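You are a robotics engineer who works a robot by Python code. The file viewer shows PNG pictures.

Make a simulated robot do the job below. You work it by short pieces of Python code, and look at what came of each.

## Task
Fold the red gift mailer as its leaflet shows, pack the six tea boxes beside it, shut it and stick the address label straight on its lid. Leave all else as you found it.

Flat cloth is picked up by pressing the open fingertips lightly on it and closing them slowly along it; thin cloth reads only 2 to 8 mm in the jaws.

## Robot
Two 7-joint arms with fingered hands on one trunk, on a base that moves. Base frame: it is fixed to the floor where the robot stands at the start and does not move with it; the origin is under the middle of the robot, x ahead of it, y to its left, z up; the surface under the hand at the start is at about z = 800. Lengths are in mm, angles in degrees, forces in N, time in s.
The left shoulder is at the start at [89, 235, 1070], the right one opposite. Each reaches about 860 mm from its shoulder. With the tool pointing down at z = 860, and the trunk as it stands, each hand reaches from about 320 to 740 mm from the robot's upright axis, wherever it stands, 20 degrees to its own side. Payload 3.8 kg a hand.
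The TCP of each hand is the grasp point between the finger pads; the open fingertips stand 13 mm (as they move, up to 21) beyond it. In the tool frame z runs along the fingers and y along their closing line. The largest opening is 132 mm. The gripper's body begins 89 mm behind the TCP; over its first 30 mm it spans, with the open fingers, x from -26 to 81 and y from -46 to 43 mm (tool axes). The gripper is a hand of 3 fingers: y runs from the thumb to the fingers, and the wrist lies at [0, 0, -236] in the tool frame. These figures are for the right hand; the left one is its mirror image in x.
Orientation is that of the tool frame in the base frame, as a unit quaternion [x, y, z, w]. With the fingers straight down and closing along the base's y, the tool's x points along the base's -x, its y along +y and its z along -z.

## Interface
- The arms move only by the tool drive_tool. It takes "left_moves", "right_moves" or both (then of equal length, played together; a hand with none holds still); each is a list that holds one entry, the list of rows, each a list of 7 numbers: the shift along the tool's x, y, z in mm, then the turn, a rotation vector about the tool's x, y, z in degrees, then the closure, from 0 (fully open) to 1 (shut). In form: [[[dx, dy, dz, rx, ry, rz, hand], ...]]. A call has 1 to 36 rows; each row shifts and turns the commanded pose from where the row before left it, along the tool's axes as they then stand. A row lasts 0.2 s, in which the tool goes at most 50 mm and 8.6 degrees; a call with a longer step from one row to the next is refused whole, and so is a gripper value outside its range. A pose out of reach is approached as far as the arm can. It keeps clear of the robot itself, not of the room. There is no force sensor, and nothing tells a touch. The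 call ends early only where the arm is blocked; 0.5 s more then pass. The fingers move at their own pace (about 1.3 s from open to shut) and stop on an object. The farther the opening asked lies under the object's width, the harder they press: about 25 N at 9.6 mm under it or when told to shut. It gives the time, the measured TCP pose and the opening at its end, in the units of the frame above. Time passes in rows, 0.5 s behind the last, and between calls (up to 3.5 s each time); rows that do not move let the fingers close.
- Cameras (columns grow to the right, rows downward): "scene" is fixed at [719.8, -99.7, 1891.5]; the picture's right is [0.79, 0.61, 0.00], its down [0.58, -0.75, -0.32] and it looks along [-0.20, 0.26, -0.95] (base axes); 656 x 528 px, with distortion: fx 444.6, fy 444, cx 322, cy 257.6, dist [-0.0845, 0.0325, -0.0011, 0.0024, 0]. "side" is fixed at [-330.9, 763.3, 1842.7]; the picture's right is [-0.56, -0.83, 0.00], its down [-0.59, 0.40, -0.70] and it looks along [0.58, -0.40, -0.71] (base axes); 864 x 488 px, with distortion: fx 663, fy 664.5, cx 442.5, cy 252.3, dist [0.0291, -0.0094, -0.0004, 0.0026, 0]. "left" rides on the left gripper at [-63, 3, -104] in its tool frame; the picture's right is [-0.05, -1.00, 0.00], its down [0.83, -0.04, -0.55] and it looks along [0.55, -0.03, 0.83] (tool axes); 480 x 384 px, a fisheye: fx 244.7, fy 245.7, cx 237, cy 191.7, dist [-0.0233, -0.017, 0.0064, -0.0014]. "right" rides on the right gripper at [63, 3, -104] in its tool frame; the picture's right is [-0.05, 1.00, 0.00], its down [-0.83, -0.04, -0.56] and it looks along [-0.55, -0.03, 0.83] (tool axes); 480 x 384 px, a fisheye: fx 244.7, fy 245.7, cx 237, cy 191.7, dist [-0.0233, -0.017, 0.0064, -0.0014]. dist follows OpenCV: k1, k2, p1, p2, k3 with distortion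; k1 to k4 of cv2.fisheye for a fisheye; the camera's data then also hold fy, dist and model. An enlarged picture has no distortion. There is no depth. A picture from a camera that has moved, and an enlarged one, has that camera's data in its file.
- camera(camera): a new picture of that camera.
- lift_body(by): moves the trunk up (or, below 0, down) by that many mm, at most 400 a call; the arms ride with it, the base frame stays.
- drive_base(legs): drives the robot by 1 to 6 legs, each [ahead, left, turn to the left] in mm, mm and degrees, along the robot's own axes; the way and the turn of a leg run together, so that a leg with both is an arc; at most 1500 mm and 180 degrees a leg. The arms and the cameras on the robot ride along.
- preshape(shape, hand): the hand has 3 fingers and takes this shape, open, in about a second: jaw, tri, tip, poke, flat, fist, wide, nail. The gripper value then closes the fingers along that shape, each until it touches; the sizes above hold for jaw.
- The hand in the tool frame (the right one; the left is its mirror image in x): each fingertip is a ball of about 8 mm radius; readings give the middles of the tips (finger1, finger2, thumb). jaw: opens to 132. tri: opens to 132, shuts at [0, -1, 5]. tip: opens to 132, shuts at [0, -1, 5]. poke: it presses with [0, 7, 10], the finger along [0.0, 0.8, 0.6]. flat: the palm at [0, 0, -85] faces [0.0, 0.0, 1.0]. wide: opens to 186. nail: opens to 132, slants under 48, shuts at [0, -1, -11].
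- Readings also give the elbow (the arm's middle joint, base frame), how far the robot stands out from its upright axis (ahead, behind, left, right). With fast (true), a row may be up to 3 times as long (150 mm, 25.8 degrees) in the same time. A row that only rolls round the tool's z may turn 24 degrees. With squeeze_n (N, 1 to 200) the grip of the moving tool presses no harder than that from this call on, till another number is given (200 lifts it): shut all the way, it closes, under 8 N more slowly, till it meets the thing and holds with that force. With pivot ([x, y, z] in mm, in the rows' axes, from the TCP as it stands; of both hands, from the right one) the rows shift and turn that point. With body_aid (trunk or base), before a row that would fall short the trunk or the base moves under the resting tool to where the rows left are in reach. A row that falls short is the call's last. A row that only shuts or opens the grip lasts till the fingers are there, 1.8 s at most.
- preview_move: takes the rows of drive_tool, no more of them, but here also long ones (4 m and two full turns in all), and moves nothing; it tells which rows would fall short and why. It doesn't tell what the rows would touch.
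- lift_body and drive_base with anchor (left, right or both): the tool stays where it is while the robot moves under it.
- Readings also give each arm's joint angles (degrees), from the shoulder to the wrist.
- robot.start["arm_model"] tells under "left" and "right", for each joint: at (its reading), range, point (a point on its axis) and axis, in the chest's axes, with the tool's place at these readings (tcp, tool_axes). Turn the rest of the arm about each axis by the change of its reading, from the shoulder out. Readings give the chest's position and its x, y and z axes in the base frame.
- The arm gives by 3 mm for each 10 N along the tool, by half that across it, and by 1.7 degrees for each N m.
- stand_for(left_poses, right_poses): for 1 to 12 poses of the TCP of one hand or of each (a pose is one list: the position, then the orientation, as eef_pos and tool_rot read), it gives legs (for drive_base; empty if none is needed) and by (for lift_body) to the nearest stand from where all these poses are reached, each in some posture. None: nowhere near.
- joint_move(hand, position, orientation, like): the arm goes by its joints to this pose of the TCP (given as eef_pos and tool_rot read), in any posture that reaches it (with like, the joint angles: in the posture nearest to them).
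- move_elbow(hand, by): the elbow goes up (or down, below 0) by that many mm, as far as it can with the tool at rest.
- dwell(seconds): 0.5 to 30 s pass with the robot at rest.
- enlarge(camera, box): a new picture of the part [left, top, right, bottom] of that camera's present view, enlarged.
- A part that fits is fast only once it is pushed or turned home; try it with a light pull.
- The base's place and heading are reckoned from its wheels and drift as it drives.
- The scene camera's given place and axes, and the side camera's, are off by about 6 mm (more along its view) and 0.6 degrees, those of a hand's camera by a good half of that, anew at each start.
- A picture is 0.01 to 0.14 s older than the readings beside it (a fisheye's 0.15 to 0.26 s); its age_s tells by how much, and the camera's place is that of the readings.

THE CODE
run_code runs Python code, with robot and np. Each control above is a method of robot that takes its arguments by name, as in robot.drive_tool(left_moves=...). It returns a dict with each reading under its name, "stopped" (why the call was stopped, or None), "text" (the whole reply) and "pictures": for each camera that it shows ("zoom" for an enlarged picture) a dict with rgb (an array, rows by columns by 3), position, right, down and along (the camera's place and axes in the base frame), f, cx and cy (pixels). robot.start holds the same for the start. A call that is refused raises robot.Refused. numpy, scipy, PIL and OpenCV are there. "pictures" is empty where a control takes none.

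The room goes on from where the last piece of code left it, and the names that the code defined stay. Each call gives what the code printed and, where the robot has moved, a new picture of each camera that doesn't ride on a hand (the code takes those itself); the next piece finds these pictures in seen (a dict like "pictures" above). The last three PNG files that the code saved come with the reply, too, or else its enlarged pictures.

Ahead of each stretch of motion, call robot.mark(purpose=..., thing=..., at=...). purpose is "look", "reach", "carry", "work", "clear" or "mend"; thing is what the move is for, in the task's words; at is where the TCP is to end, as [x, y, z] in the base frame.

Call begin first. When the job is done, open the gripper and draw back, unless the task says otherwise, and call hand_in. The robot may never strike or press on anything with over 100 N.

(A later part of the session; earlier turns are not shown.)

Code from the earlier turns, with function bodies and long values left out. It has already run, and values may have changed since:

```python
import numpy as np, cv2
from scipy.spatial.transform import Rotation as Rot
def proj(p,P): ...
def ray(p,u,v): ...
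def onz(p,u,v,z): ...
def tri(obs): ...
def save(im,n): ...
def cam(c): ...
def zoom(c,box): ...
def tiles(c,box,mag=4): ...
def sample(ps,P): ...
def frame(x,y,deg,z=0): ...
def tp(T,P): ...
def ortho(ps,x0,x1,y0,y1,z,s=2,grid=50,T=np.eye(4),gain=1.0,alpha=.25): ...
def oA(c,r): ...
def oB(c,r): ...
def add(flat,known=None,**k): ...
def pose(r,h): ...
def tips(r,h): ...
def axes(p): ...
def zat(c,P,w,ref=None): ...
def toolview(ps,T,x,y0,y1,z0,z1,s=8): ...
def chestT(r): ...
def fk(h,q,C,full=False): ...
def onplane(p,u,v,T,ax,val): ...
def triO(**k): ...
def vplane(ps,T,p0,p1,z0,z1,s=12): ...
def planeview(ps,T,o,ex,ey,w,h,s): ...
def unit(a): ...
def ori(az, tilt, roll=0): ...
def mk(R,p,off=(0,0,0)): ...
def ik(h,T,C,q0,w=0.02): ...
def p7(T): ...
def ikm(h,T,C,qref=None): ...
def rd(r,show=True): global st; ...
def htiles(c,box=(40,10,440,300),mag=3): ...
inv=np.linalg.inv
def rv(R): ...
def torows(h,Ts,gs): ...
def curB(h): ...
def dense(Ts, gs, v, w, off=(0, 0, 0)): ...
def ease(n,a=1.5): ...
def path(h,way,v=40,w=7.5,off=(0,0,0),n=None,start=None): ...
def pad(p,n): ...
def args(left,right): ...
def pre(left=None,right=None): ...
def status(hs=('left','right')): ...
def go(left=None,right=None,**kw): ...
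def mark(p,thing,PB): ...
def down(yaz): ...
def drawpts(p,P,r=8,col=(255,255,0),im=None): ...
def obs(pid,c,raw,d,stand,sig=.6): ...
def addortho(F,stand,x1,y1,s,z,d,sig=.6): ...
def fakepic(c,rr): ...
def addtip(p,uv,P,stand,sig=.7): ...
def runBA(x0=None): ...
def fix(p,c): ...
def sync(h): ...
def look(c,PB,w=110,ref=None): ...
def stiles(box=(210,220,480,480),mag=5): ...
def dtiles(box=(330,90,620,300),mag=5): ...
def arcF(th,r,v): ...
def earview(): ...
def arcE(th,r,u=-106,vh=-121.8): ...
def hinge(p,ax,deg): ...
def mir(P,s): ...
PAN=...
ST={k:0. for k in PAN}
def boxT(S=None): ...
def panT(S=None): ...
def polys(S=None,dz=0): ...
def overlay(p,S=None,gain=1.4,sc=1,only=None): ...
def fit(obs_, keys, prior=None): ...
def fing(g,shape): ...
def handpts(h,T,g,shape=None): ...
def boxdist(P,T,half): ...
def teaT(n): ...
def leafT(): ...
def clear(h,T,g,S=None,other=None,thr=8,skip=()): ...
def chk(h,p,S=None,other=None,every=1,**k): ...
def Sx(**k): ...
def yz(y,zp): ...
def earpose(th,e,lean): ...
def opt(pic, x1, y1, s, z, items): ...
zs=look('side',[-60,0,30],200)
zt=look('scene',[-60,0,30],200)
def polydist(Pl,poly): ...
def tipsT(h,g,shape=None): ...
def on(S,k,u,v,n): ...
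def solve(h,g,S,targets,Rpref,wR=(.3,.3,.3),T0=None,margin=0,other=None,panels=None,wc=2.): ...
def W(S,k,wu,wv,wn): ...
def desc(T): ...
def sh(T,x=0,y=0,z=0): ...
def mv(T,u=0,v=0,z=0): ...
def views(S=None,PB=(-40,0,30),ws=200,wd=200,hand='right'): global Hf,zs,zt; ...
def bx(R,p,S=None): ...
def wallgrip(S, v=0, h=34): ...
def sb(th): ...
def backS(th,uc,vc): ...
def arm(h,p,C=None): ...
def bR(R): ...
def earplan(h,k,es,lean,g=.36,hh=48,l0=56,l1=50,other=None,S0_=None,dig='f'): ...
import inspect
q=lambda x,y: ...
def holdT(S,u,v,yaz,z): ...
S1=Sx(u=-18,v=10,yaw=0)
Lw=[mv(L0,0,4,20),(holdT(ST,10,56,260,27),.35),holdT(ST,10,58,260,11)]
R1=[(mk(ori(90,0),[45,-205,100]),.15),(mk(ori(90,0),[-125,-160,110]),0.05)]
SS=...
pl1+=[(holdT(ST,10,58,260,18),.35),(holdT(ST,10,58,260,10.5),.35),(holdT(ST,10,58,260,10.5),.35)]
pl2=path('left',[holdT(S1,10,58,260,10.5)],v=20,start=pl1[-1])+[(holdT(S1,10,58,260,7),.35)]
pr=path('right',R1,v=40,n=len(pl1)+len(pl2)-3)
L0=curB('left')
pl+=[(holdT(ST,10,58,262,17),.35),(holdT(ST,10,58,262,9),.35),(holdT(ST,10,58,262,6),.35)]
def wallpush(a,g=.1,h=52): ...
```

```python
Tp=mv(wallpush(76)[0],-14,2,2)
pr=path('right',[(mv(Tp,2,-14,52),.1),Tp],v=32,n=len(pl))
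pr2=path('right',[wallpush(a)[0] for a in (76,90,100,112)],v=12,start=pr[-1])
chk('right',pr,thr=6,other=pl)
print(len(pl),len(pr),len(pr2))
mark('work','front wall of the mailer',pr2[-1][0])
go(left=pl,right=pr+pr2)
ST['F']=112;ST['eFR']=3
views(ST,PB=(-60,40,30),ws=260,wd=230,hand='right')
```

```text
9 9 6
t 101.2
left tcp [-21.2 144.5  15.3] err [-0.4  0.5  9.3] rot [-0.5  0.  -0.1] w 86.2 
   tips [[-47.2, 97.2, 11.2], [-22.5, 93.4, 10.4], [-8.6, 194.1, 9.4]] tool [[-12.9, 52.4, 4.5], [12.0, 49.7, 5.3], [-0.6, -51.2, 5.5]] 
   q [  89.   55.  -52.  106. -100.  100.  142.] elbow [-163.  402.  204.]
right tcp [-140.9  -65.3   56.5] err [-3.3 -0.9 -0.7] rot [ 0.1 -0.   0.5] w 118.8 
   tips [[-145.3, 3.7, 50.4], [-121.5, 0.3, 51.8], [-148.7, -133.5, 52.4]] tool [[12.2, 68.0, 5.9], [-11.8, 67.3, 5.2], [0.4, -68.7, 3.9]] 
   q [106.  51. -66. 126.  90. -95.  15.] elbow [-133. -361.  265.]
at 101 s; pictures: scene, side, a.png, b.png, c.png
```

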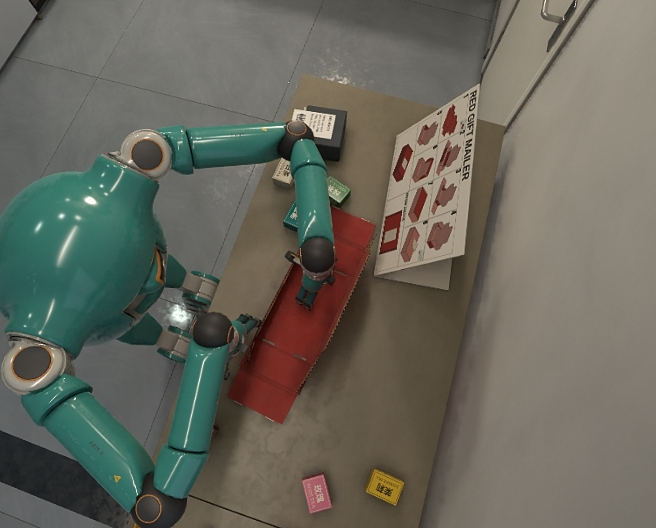

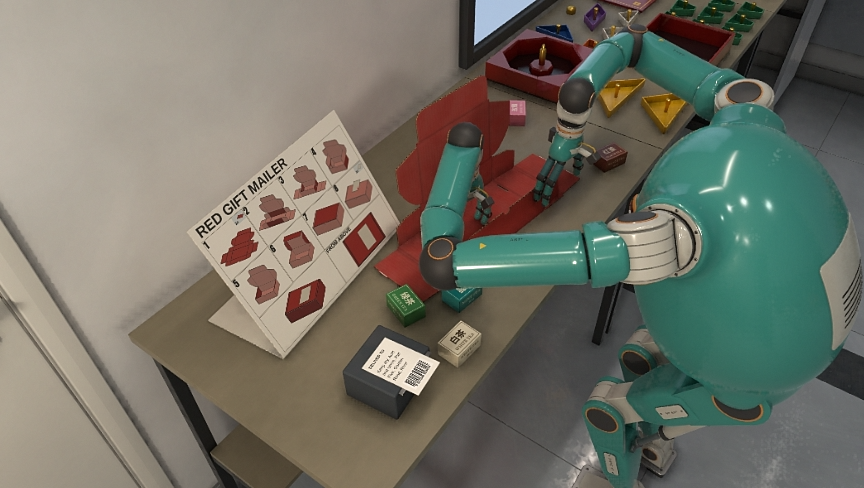

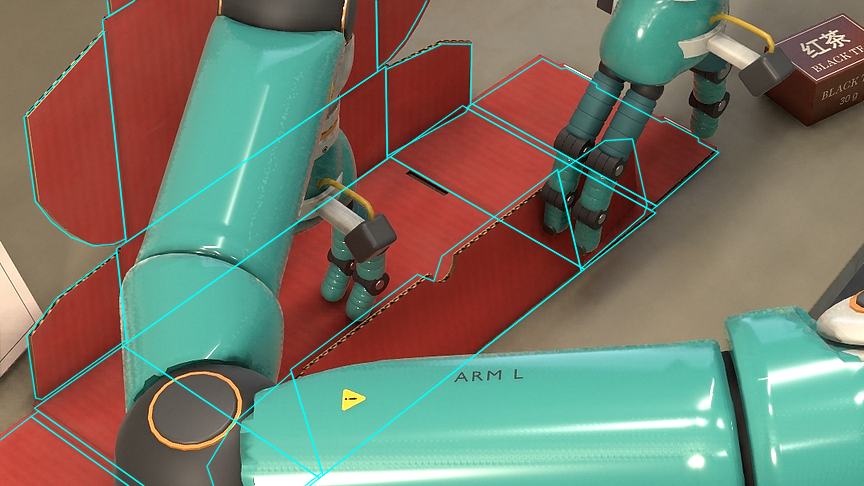

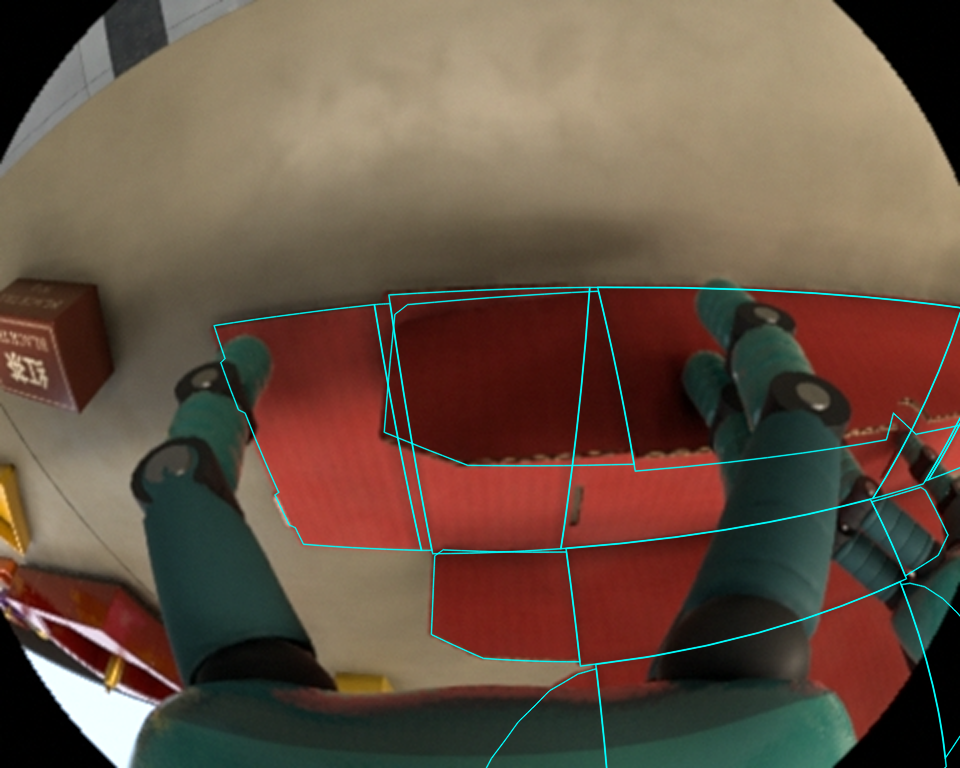

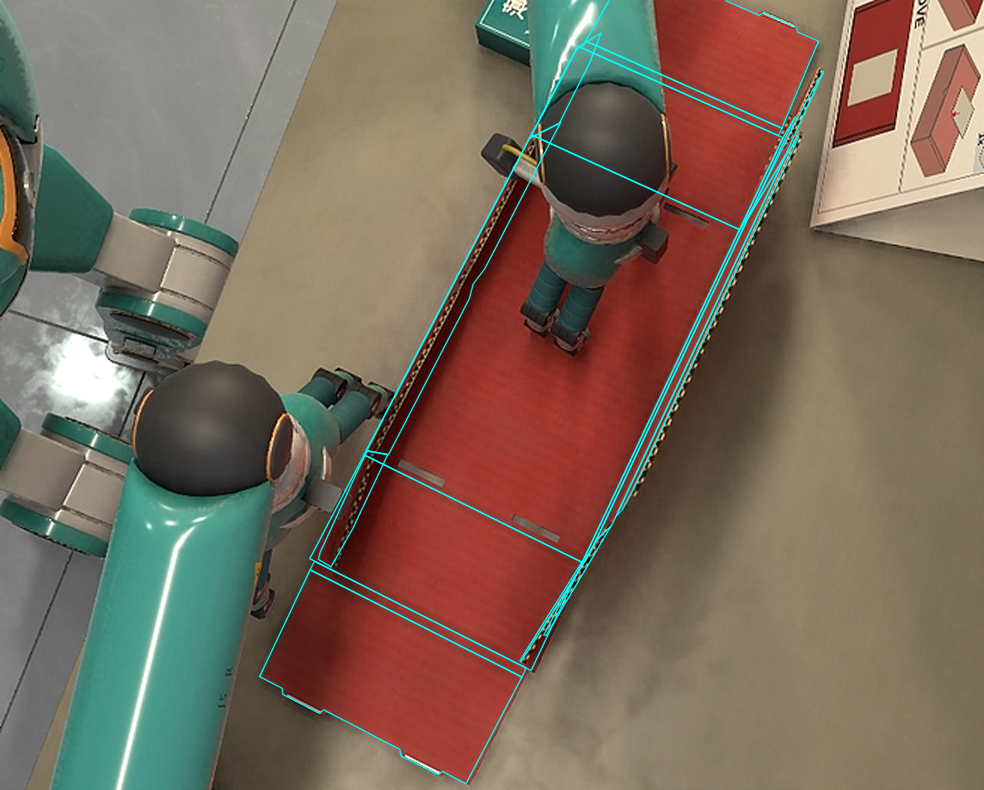

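```python
pr=path('right',[wallpush(a)[0] for a in (120,128,137)],v=9)
mark('work','front wall of the mailer',pr[-1][0])
go(right=pr)
ST['F']=131;ST['eFR']=3
views(ST,PB=(-60,40,30),ws=260,wd=230,hand='right')
```

```text
t 102.5
left tcp [-19.8 145.2  14.3] err [1.  1.2 8.3] rot [-0.6  0.1  0.3] w 87.2 
   tips [[-45.5, 97.7, 10.3], [-21.6, 91.5, 9.6], [-6.2, 198.6, 9.3]] tool [[-12.9, 52.4, 4.5], [11.8, 52.4, 5.2], [-0.3, -55.2, 4.4]] 
   q [  89.   55.  -52.  105. -100.   99.  141.] elbow [-165.  403.  201.]
right tcp [-119.2  -67.1   49.9] err [-2.8 -0.1  1.1] rot [0.6 0.  0.8] w 120.1 
   tips [[-124.4, 1.9, 45.6], [-99.7, 0.3, 45.0], [-127.2, -135.3, 45.4]] tool [[12.2, 68.0, 5.9], [-12.6, 69.0, 4.7], [0.4, -68.7, 3.9]] 
   q [104.  52. -65. 118.  94. -94.   6.] elbow [-133. -367.  260.]
at 103 s; pictures: scene, side, a.png, b.png, c.png
```

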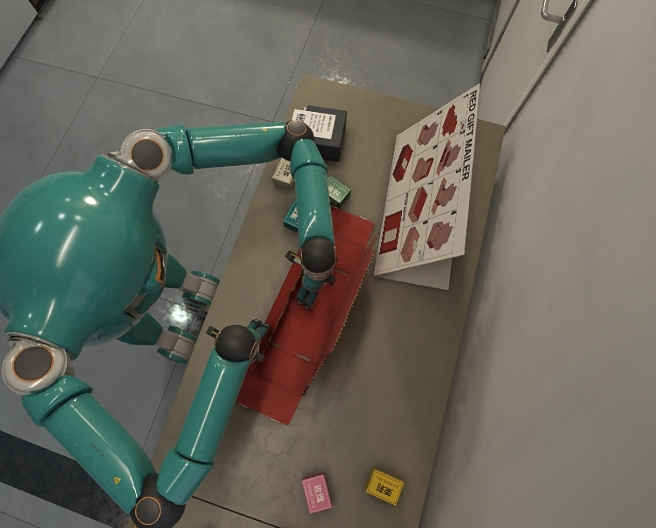

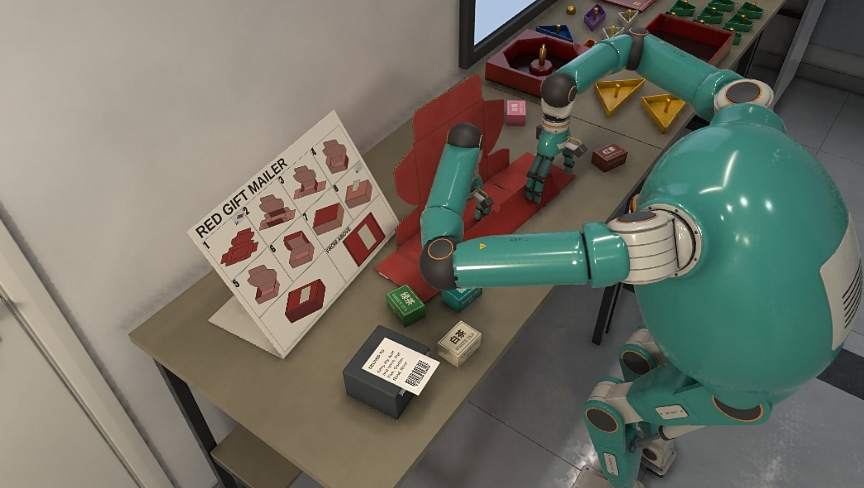

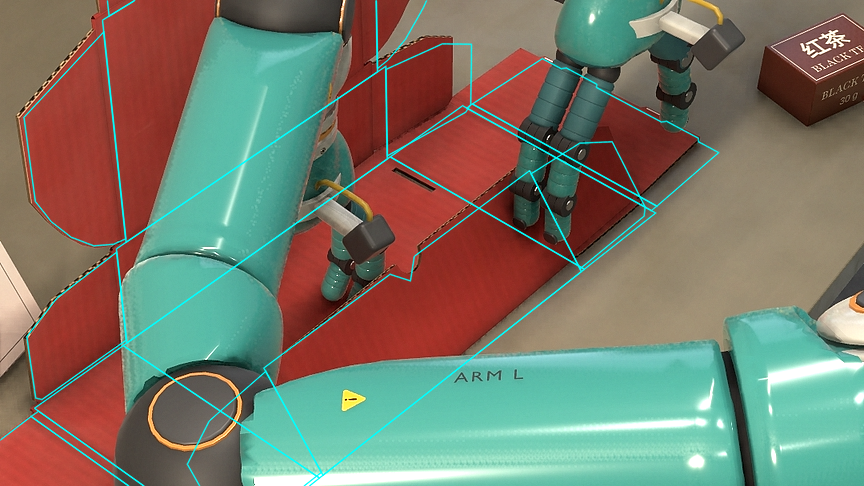

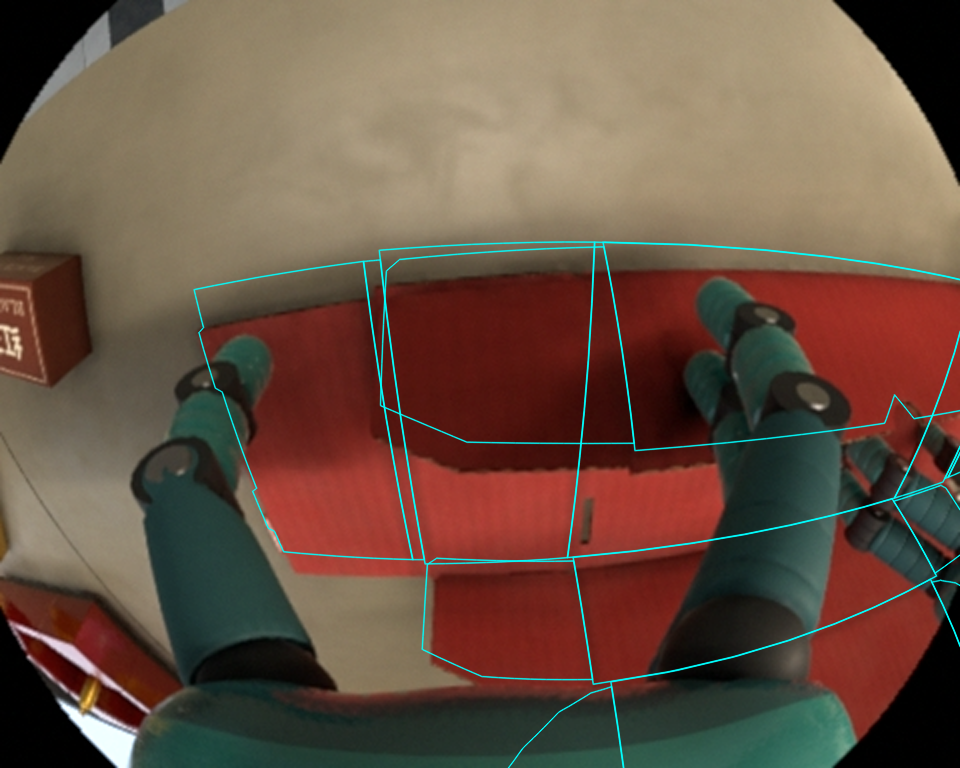

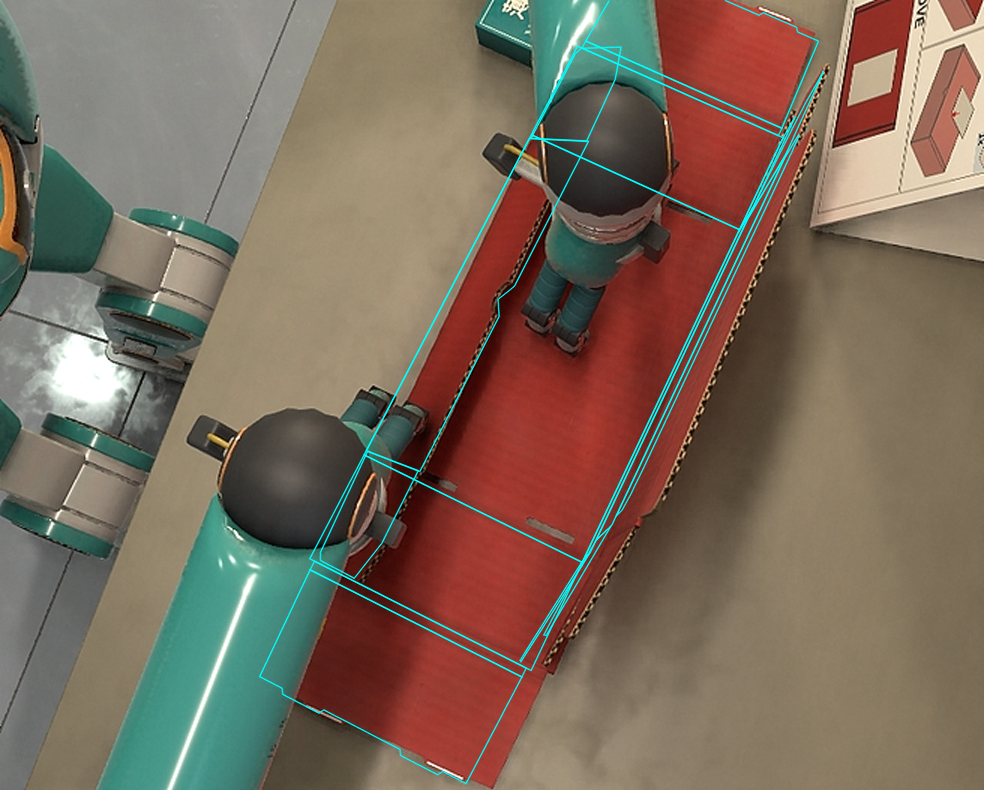

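```python
q2=lambda x,y:((x+.5)/2-.5,(y+.5)/2-.5)
fit([(zt,'floor',(42,-117),q(551,530)),(zt,'IR',(73.3,-274.3),q(493,787)),(zt,'IL',(73.3,274.3),q(814,34)),(zs,'IR',(-73.3,-274.3),(697,145)),(zs,'IR',(73.3,-274.3),(522,48)),(zs,'floor',(42,-117),(413,180)),
 (Hf,'floor',(42,-117),q2(587,521)),(Hf,'F',(-151.7,-120.2,-2),q2(635,473)),(Hf,'eFR',(-146,-169,-2),q2(462,470)),(Hf,'eFR',(-133.6,-195,-2),q2(372,437)),(zt,'F',(-141,0,-1),q(495,298)),(zs,'F',(-141,0,-1),(410,276))],['u','v','yaw','F','eFR'])
save(overlay(zt,ST,sc=1.5),'c');save(overlay(Hf,ST,sc=2),'b');save(overlay(zs,ST),'a')
```

```text
{'u': -31.5, 'v': 87.5, 'yaw': -4.7, 'F': 124.9, 'eFR': 1.7} res [-0.6  0.8 -0.3  1.9 -0.   0.1  1.2 -3.5 -1.7  1.5 -0.   0.6  0.9 -0.3  0.2 -0.5  0.8 -0.6  1.9 -1.2  1.1  0.7  0.9 -1.5]
at 103 s; pictures: c.png, b.png, a.png
```

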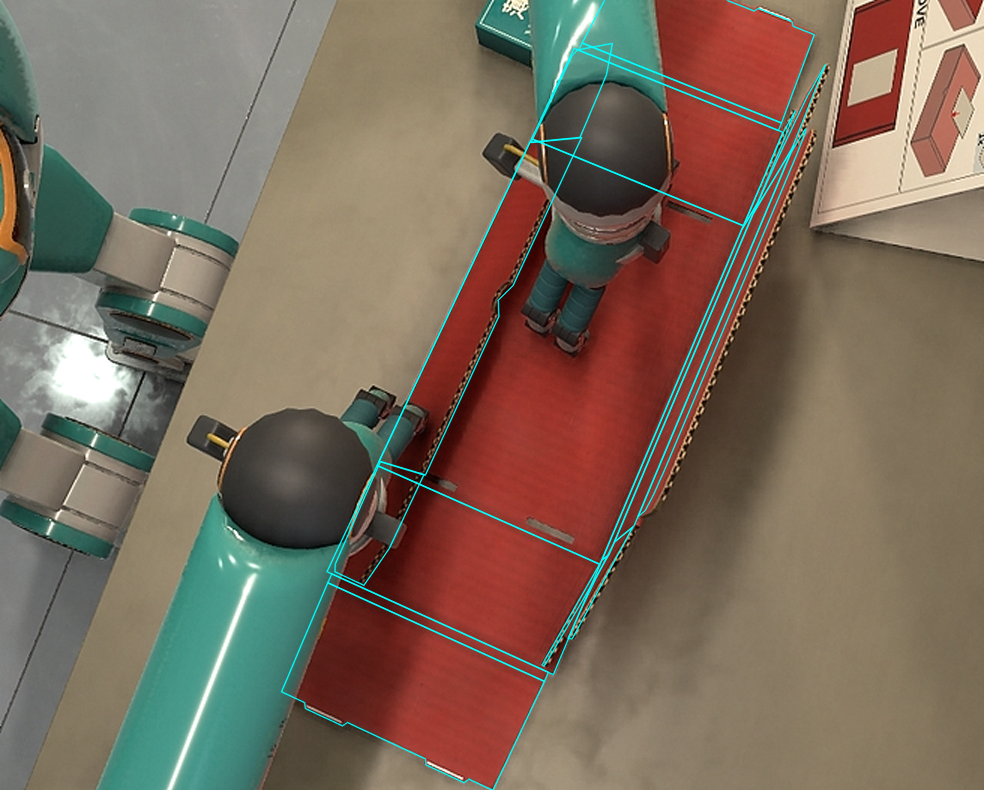

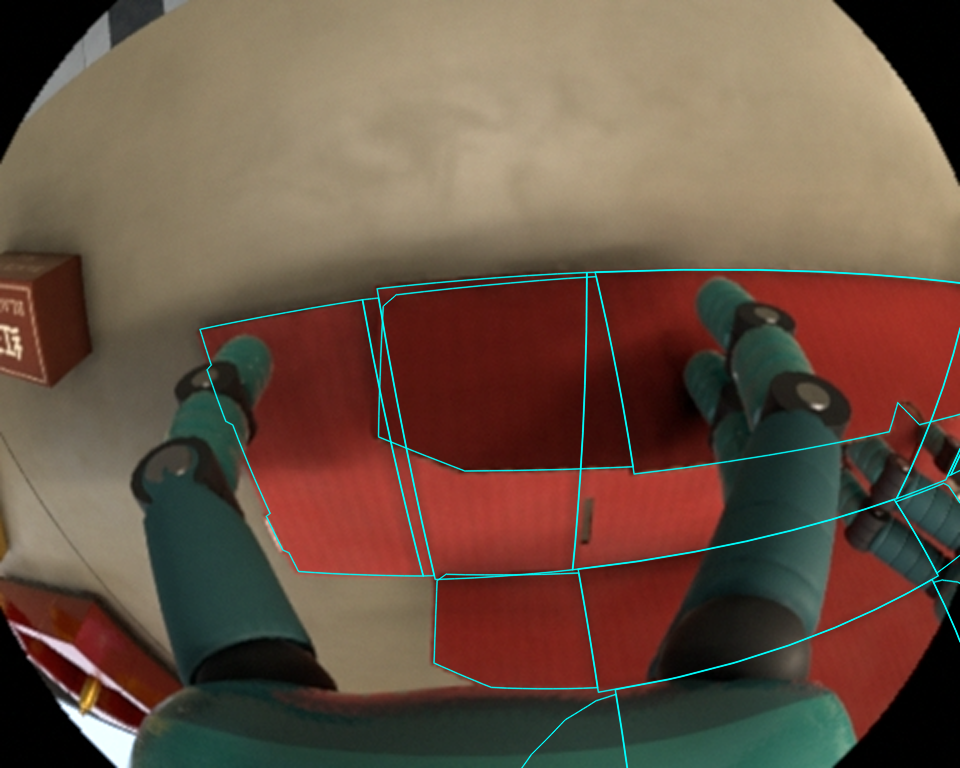

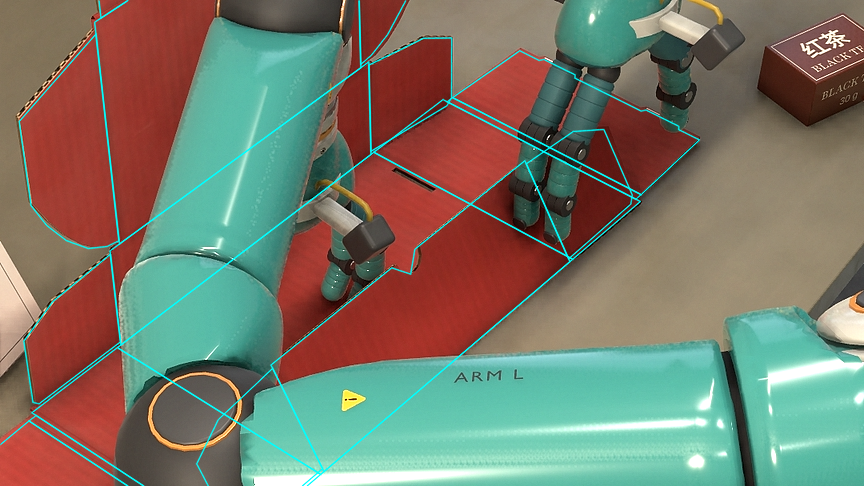

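```python
print(desc(curB('right')),desc(wallpush(138,h=55)[0]))
pr=path('right',[wallpush(138,h=55)[0]],v=6)
mark('work','front wall of the mailer',pr[-1][0])
go(right=pr)
Hf=fix(cam('right'),'right');ST['F']=133;save(overlay(Hf,ST,sc=2),'b')
zt=look('scene',(-60,40,30),260);save(overlay(zt,ST,sc=1.5),'c')
```

```text
tcp [-116.  -67.   49.] tilt 4 toward 173 yaz 83 tcp [-101.  -70.   50.] tilt 4 toward 175 yaz 85
t 103.9
left tcp [-20.  143.8  14.6] err [ 0.8 -0.2  8.6] rot [-0.7 -0.3  0.4] w 87.5 
   tips [[-44.2, 97.2, 10.6], [-21.7, 90.0, 10.0], [-6.6, 194.3, 9.4]] tool [[-11.8, 51.1, 4.4], [11.8, 52.4, 5.2], [0.3, -52.3, 4.7]] 
   q [  89.   55.  -52.  105. -100.   99.  142.] elbow [-167.  403.  203.]
right tcp [-105.8  -71.1   50.1] err [-4.6 -0.9 -0.2] rot [0.5 0.3 0.8] w 119.5 
   tips [[-113.8, -2.4, 45.7], [-89.0, -3.1, 45.0], [-111.0, -139.6, 45.7]] tool [[12.2, 68.0, 5.9], [-12.6, 69.0, 4.7], [0.4, -68.7, 3.9]] 
   q [104.  52. -65. 115.  94. -95.   0.] elbow [-131. -367.  260.]
at 104 s; pictures: scene, side, b.png, c.png
```

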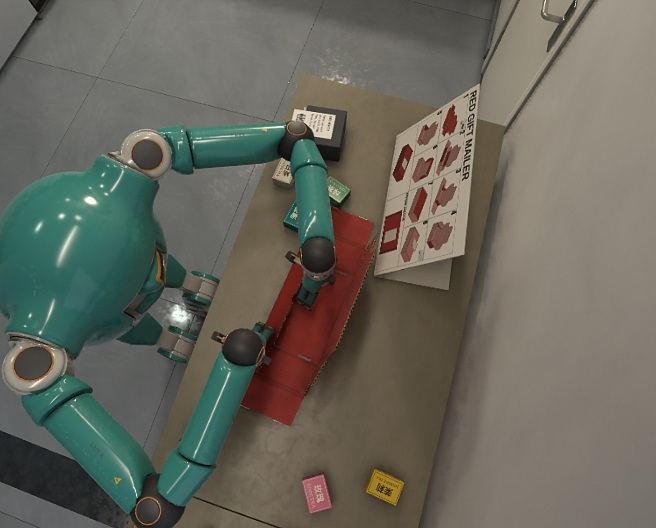

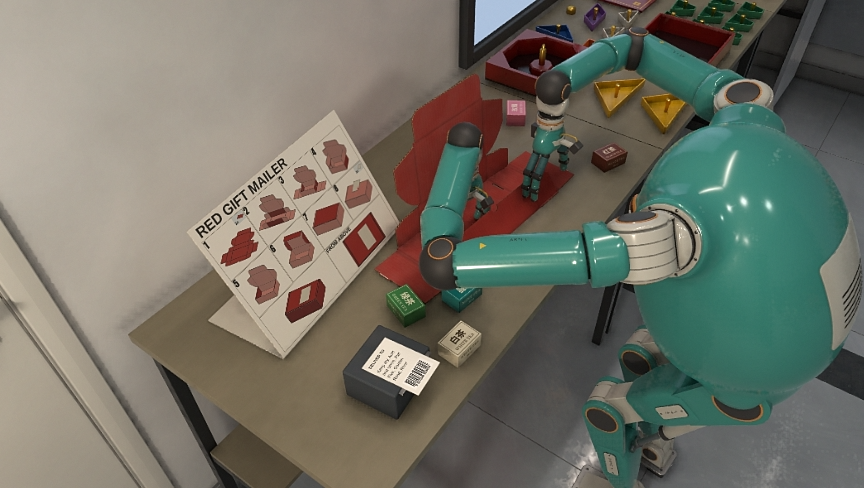

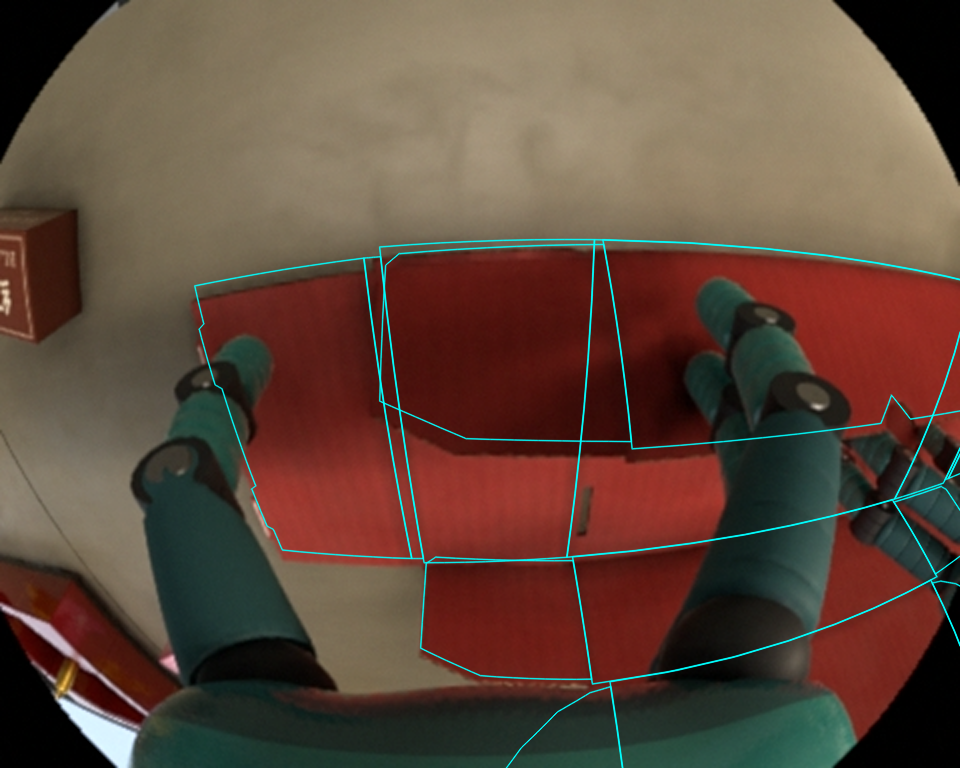

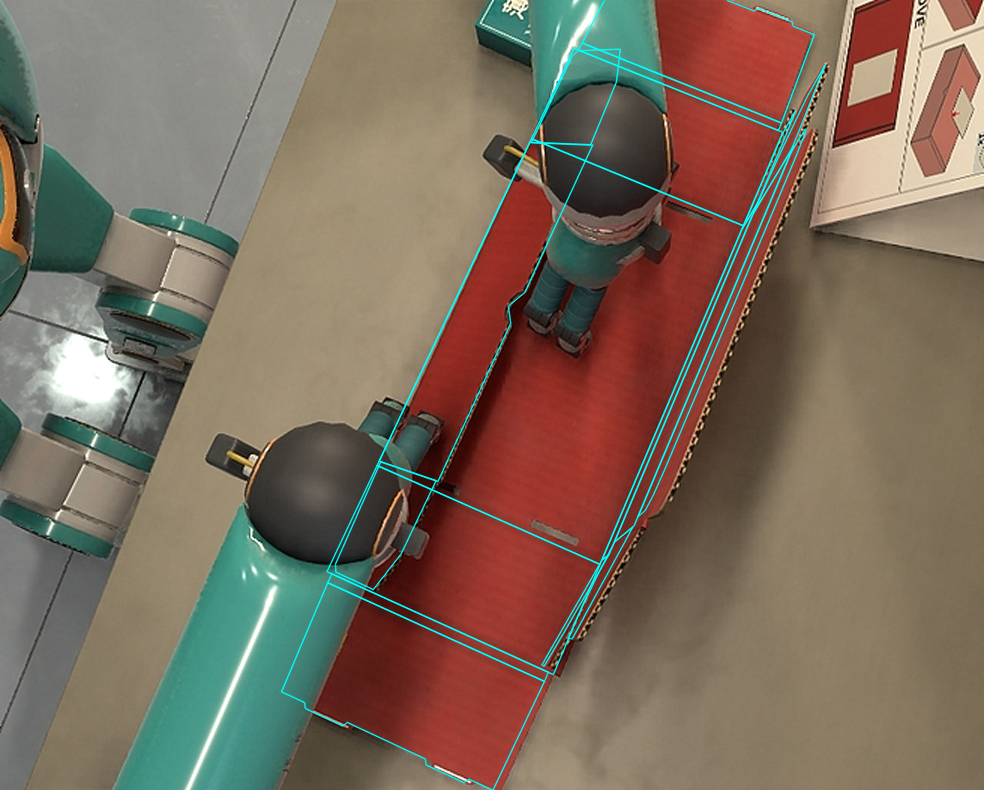

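```python
fit([(zt,'floor',(42,-117),q(555,533)),(zt,'IR',(73.3,-274.3),q(499,789)),(zt,'IL',(73.3,274.3),q(814,35)),(Hf,'floor',(42,-117),q2(585,510)),(Hf,'F',(-151.7,-120.2,-2),q2(628,462)),(Hf,'eFR',(-146,-169,-2),q2(455,455)),(zt,'F',(-141,0,-1),q(507,306))],['u','v','yaw','F'])
def lean(yaz,ta,t):
    a=np.radians(ta);ax=np.array([np.sin(a),-np.cos(a),0])
    return Rot.from_rotvec(ax*np.radians(t)).as_matrix()@down(yaz)
print(desc(mk(lean(90,0,10),[0,0,0])))
def touch(h,g,S,k,R,q,dig='f',side=-1,gap=0):
    # hand at orientation R, digit over flat-blank point q of panel k, moved along the normal until it just touches
    Tk=panT(S)[k];Ti=inv(Tk);n0=side*45.
    for it in range(30):
        T=mk(R,tp(Tk,[q[0],q[1],n0]),tipsT(h,g)[dig]);P,R_,N=handpts(h,T,g);d=polydist(tp(Ti,P),PAN[k][3])-R_
        if abs(d.min()-gap)<.05: break
        n0-=side*(d.min()-gap)
    i=d.argmin();return T,N[i],tp(Ti,P[i]).round()
def earpose(h,k,e,yaz,ta,t,g,l,hh=21,gap=0,S0=None):
    S=dict(S0 or ST);S[k]=e;s=1 if k[2]=='L' else -1;su=1 if k[1]=='B' else -1
    T,n,p=touch(h,g,S,k,bR(lean(yaz,ta,t)),(su*(79.8+hh),s*(120.2+l)),gap=gap);return T,S,n,p
Sr=Sx(F=85,eFR=4,B=84)
EF=[(4,88,0,13,61),(25,90,0,12,58),(50,94,5,9,55),(75,100,20,5,53),(100,106,30,0,53),(120,112,30,0,55),(141,118,200,3,57)]
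KF=[]
for e,ya,ta,t,l in EF:
    T,S,n,p=earpose('right','eFR',e,ya,ta,t,.1,l,S0=Sr);KF.append(T)
    print(e,desc(T),n,p,clear('right',T,.1,S,thr=9,skip=('eFR',)),arm('right',[(T,.1)])[0])
```

```text
{'u': -28.8, 'v': 86.3, 'yaw': -4.0, 'F': 131.8} res [ 0.4  1.   1.5  3.4 -0.4 -0.5 -0.3  0.2  0.2 -1.7  2.5 -2.3  0.9  1.2]
tcp [0. 0. 0.] tilt 10 toward 0 yaz 90
4 tcp [-149. -156.   25.] tilt 13 toward -4 yaz 84 f2tip [-102. -182.  -10.] {} (array([  74.,   55.,  -40.,  143.,   69., -114.,    6.]), array([-201., -430.,  146.]), np.float64(2.2))
25 tcp [-123. -157.   27.] tilt 12 toward -4 yaz 86 f2tip [-102. -183.  -10.] {} (array([ 96.,  69., -65., 139.,  76., -91.,   6.]), array([-190., -452.,  261.]), np.float64(0.0))
50 tcp [ -93. -147.   29.] tilt 9 toward 1 yaz 90 f2m [-124. -183.  -12.] {} (array([ 98.,  67., -65., 130.,  80., -89.,  -4.]), array([-181., -443.,  262.]), np.float64(0.0))
75 tcp [ -67. -128.   30.] tilt 5 toward 16 yaz 96 f2m [-124. -184.  -12.] {} (array([ 99.,  62., -66., 120.,  84., -89., -16.]), array([-166., -422.,  259.]), np.float64(0.0))
100 tcp [ -51. -101.   32.] tilt 0 toward 0 yaz 102 f2m [-122. -187.  -12.] {} (array([102.,  55., -67., 110.,  88., -92., -24.]), array([-144., -385.,  256.]), np.float64(0.0))
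120 tcp [-43. -79.  31.] tilt 0 toward 0 yaz 108 f1m [-124. -165.  -12.] {} (array([104.,  51., -67., 106.,  88., -93., -30.]), array([-134., -364.,  255.]), np.float64(0.0))
141 tcp [-41. -58.  30.] tilt 3 toward -164 yaz 114 f1tip [-102. -166.  -10.] {} (array([105.,  46., -68., 101.,  90., -94., -37.]), array([-124., -338.,  253.]), np.float64(0.1))
at 104 s; pictures: none, as the robot has not moved
```

```python
EF=[(4,88,0,10,61),(25,90,0,10,58),(50,94,0,9,55),(75,100,10,6,53),(100,106,20,3,53),(120,112,30,0,55),(141,118,200,3,57)]
KF=[]
for e,ya,ta,t,l in EF:
    T,S,n,p=earpose('right','eFR',e,ya,ta,t,0,l,S0=Sr);KF.append(T)
    print(e,desc(T),n,p,clear('right',T,0,S,thr=9,skip=('eFR',)),arm('right',[(T,0)])[0])
back=[wallpush(a,h=55)[0] for a in (120,100,80)]
Tpre=mv(KF[0],-11,4,0)
pr=path('right',back,v=20)[:-1]
pr=path('right',back+[(mv(Tpre,0,30,14),0),Tpre],v=28)
pr2=path('right',KF[:3],v=16,start=pr[-1])
print(len(pr),len(pr2))
chk('right',pr[3:],Sr,thr=5)
pre(None,pr+pr2)
```

```text
4 tcp [-149. -163.   25.] tilt 10 toward -4 yaz 84 f2tip [-102. -182.  -10.] {'black:thtip': -0.9, 'black:thd': -0.4, 'black:thm': 3.5} (array([ 95.,  70., -65., 143.,  78., -91.,  10.]), array([-196., -459.,  261.]), np.float64(0.1))
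25 tcp [-123. -164.   27.] tilt 10 toward -4 yaz 86 f2tip [-102. -183.  -10.] {'black:thtip': 7.9, 'black:thd': 8.5} (array([ 96.,  70., -65., 138.,  78., -90.,   4.]), array([-195., -458.,  264.]), np.float64(0.0))
50 tcp [ -93. -154.   30.] tilt 9 toward -4 yaz 90 f2tip [-102. -184.  -10.] {} (array([ 98.,  68., -65., 130.,  80., -90.,  -5.]), array([-184., -445.,  265.]), np.float64(0.0))
75 tcp [ -66. -134.   31.] tilt 6 toward 6 yaz 96 f2tip [-101. -184.  -10.] {} (array([ 99.,  63., -66., 121.,  83., -89., -15.]), array([-168., -425.,  261.]), np.float64(0.0))
100 tcp [ -50. -107.   31.] tilt 3 toward 16 yaz 102 f2tip [-100. -185.  -10.] {} (array([102.,  57., -67., 113.,  86., -91., -24.]), array([-149., -396.,  258.]), np.float64(0.0))
120 tcp [-41. -85.  32.] tilt 0 toward 0 yaz 108 f1tip [-102. -163.  -10.] {} (array([103.,  52., -67., 107.,  88., -93., -31.]), array([-136., -369.,  256.]), np.float64(0.0))
141 tcp [-38. -64.  30.] tilt 3 toward -164 yaz 114 f1tip [-102. -166.  -10.] {} (array([105.,  47., -68., 101.,  90., -94., -38.]), array([-126., -343.,  253.]), np.float64(0.1))
7 6
3 {'black:thtip': -1.0, 'black:thd': -0.5, 'black:thm': 3.5}
every row is in reach
right fingertips at the last pose, as now bent (base frame): [[545.0, -132.0, 823.0], [567.0, -124.0, 828.0], [600.0, -258.0, 829.0]]
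at 104 s; pictures: scene, side
```

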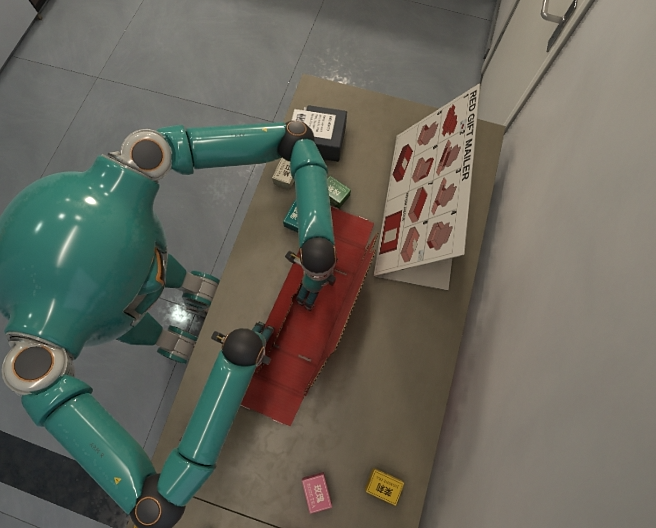

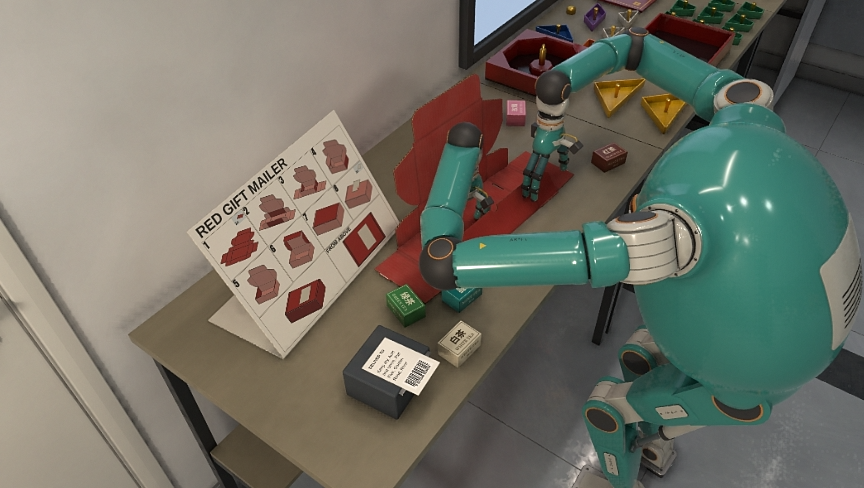

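```python
EF=[(4,90,0,11,61,.28),(25,91,0,11,58,.2),(50,94,0,9,55,0),(75,100,10,6,53,0),(100,106,20,3,53,0),(120,112,30,0,55,0),(141,118,200,3,57,0)]
KF=[]
for e,ya,ta,t,l,g in EF:
    T,S,n,p=earpose('right','eFR',e,ya,ta,t,g,l,S0=Sr);KF.append((T,g))
    print(e,n,p,clear('right',T,g,S,thr=20,skip=('eFR','SR','TR','IR','floor','table')))
Tpre=mv(KF[0][0],-9,4,0)
pr=path('right',back+[(mv(Tpre,0,25,12),.28),Tpre],v=19)
pr2=path('right',KF[:3],v=14,start=pr[-1])
chk('right',pr[4:],Sr,thr=10,skip=('SR','TR','IR'))
print(len(pr),len(pr2));pre(None,pr+pr2)
```

```text
4 f2tip [-102. -182.  -10.] {}
25 f2m [-125. -180.  -12.] {}
50 f2tip [-102. -184.  -10.] {}
75 f2tip [-101. -184.  -10.] {}
100 f2tip [-100. -185.  -10.] {}
120 f1tip [-102. -163.  -10.] {}
141 f1tip [-102. -166.  -10.] {}
0 {'F:f2tip': 6.2, 'F:f2d': 6.4, 'F:f2m': 6.9, 'eFR:f2tip': 6.1, 'eFR:f2d': 6.3, 'eFR:f2m': 6.9}
1 {'eFR:f2tip': 7.4, 'eFR:f2d': 7.6, 'eFR:f2m': 8.1}
2 {'eFR:f2tip': 8.2, 'eFR:f2d': 8.4, 'eFR:f2m': 8.8}
3 {'eFR:f2tip': 8.7, 'eFR:f2d': 8.9, 'eFR:f2m': 9.4}
4 {'eFR:f2tip': 9.0, 'eFR:f2d': 9.2, 'eFR:f2m': 9.6}
9 6
every row is in reach
right fingertips at the last pose, as now bent (base frame): [[544.0, -132.0, 823.0], [567.0, -124.0, 828.0], [600.0, -258.0, 829.0]]
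at 104 s; pictures: scene, side
```

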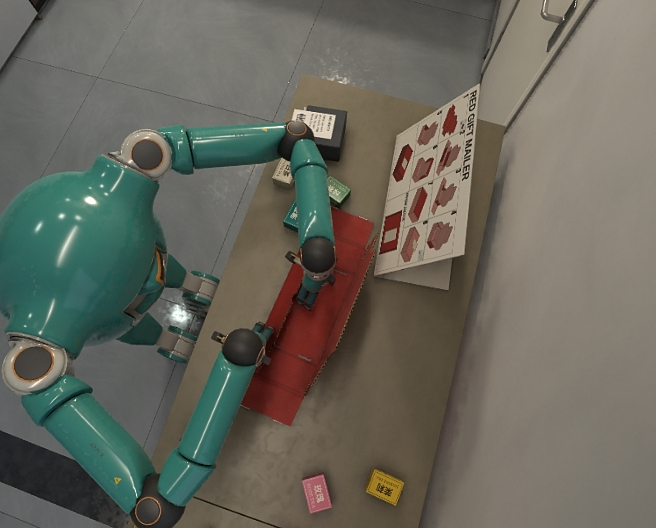

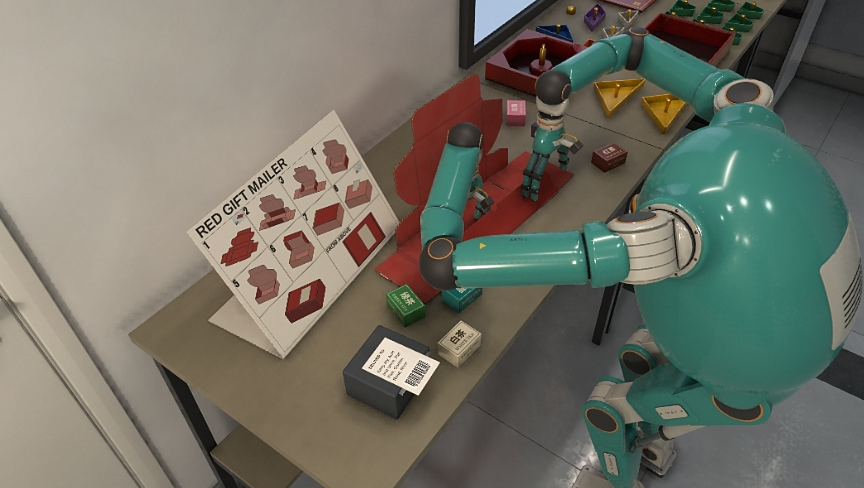

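```python
mark('reach','front right ear of the mailer',pr[-1][0])
go(right=pr)
ST.update(F=85,eFR=4,B=84)
views(ST,PB=(-60,20,30),ws=260,wd=230,hand='right')
```

```text
t 106.2
left tcp [-20.  144.   14.3] err [ 0.8 -0.   8.3] rot [-0.6 -0.2  0.4] w 83.6 
   tips [[-43.8, 98.9, 10.2], [-21.1, 92.6, 9.8], [-7.3, 192.8, 9.8]] tool [[-11.7, 49.6, 4.5], [11.8, 50.0, 5.1], [0.1, -50.5, 4.0]] 
   q [  88.   55.  -52.  105. -100.   99.  142.] elbow [-166.  401.  206.]
right tcp [-157.7 -141.5   23.4] err [-3.4 -0.7 -1.6] rot [ 0.4 -0.2  0.3] w 90.5 
   tips [[-165.3, -90.1, 15.2], [-141.5, -91.4, 19.5], [-160.1, -193.3, 17.8]] tool [[12.3, 50.8, 6.3], [-11.9, 51.0, 6.7], [0.1, -51.9, 5.3]] 
   q [ 98.  66. -69. 144.  76. -91.  14.] elbow [-175. -436.  263.]
at 106 s; pictures: scene, side, a.png, b.png, c.png
```

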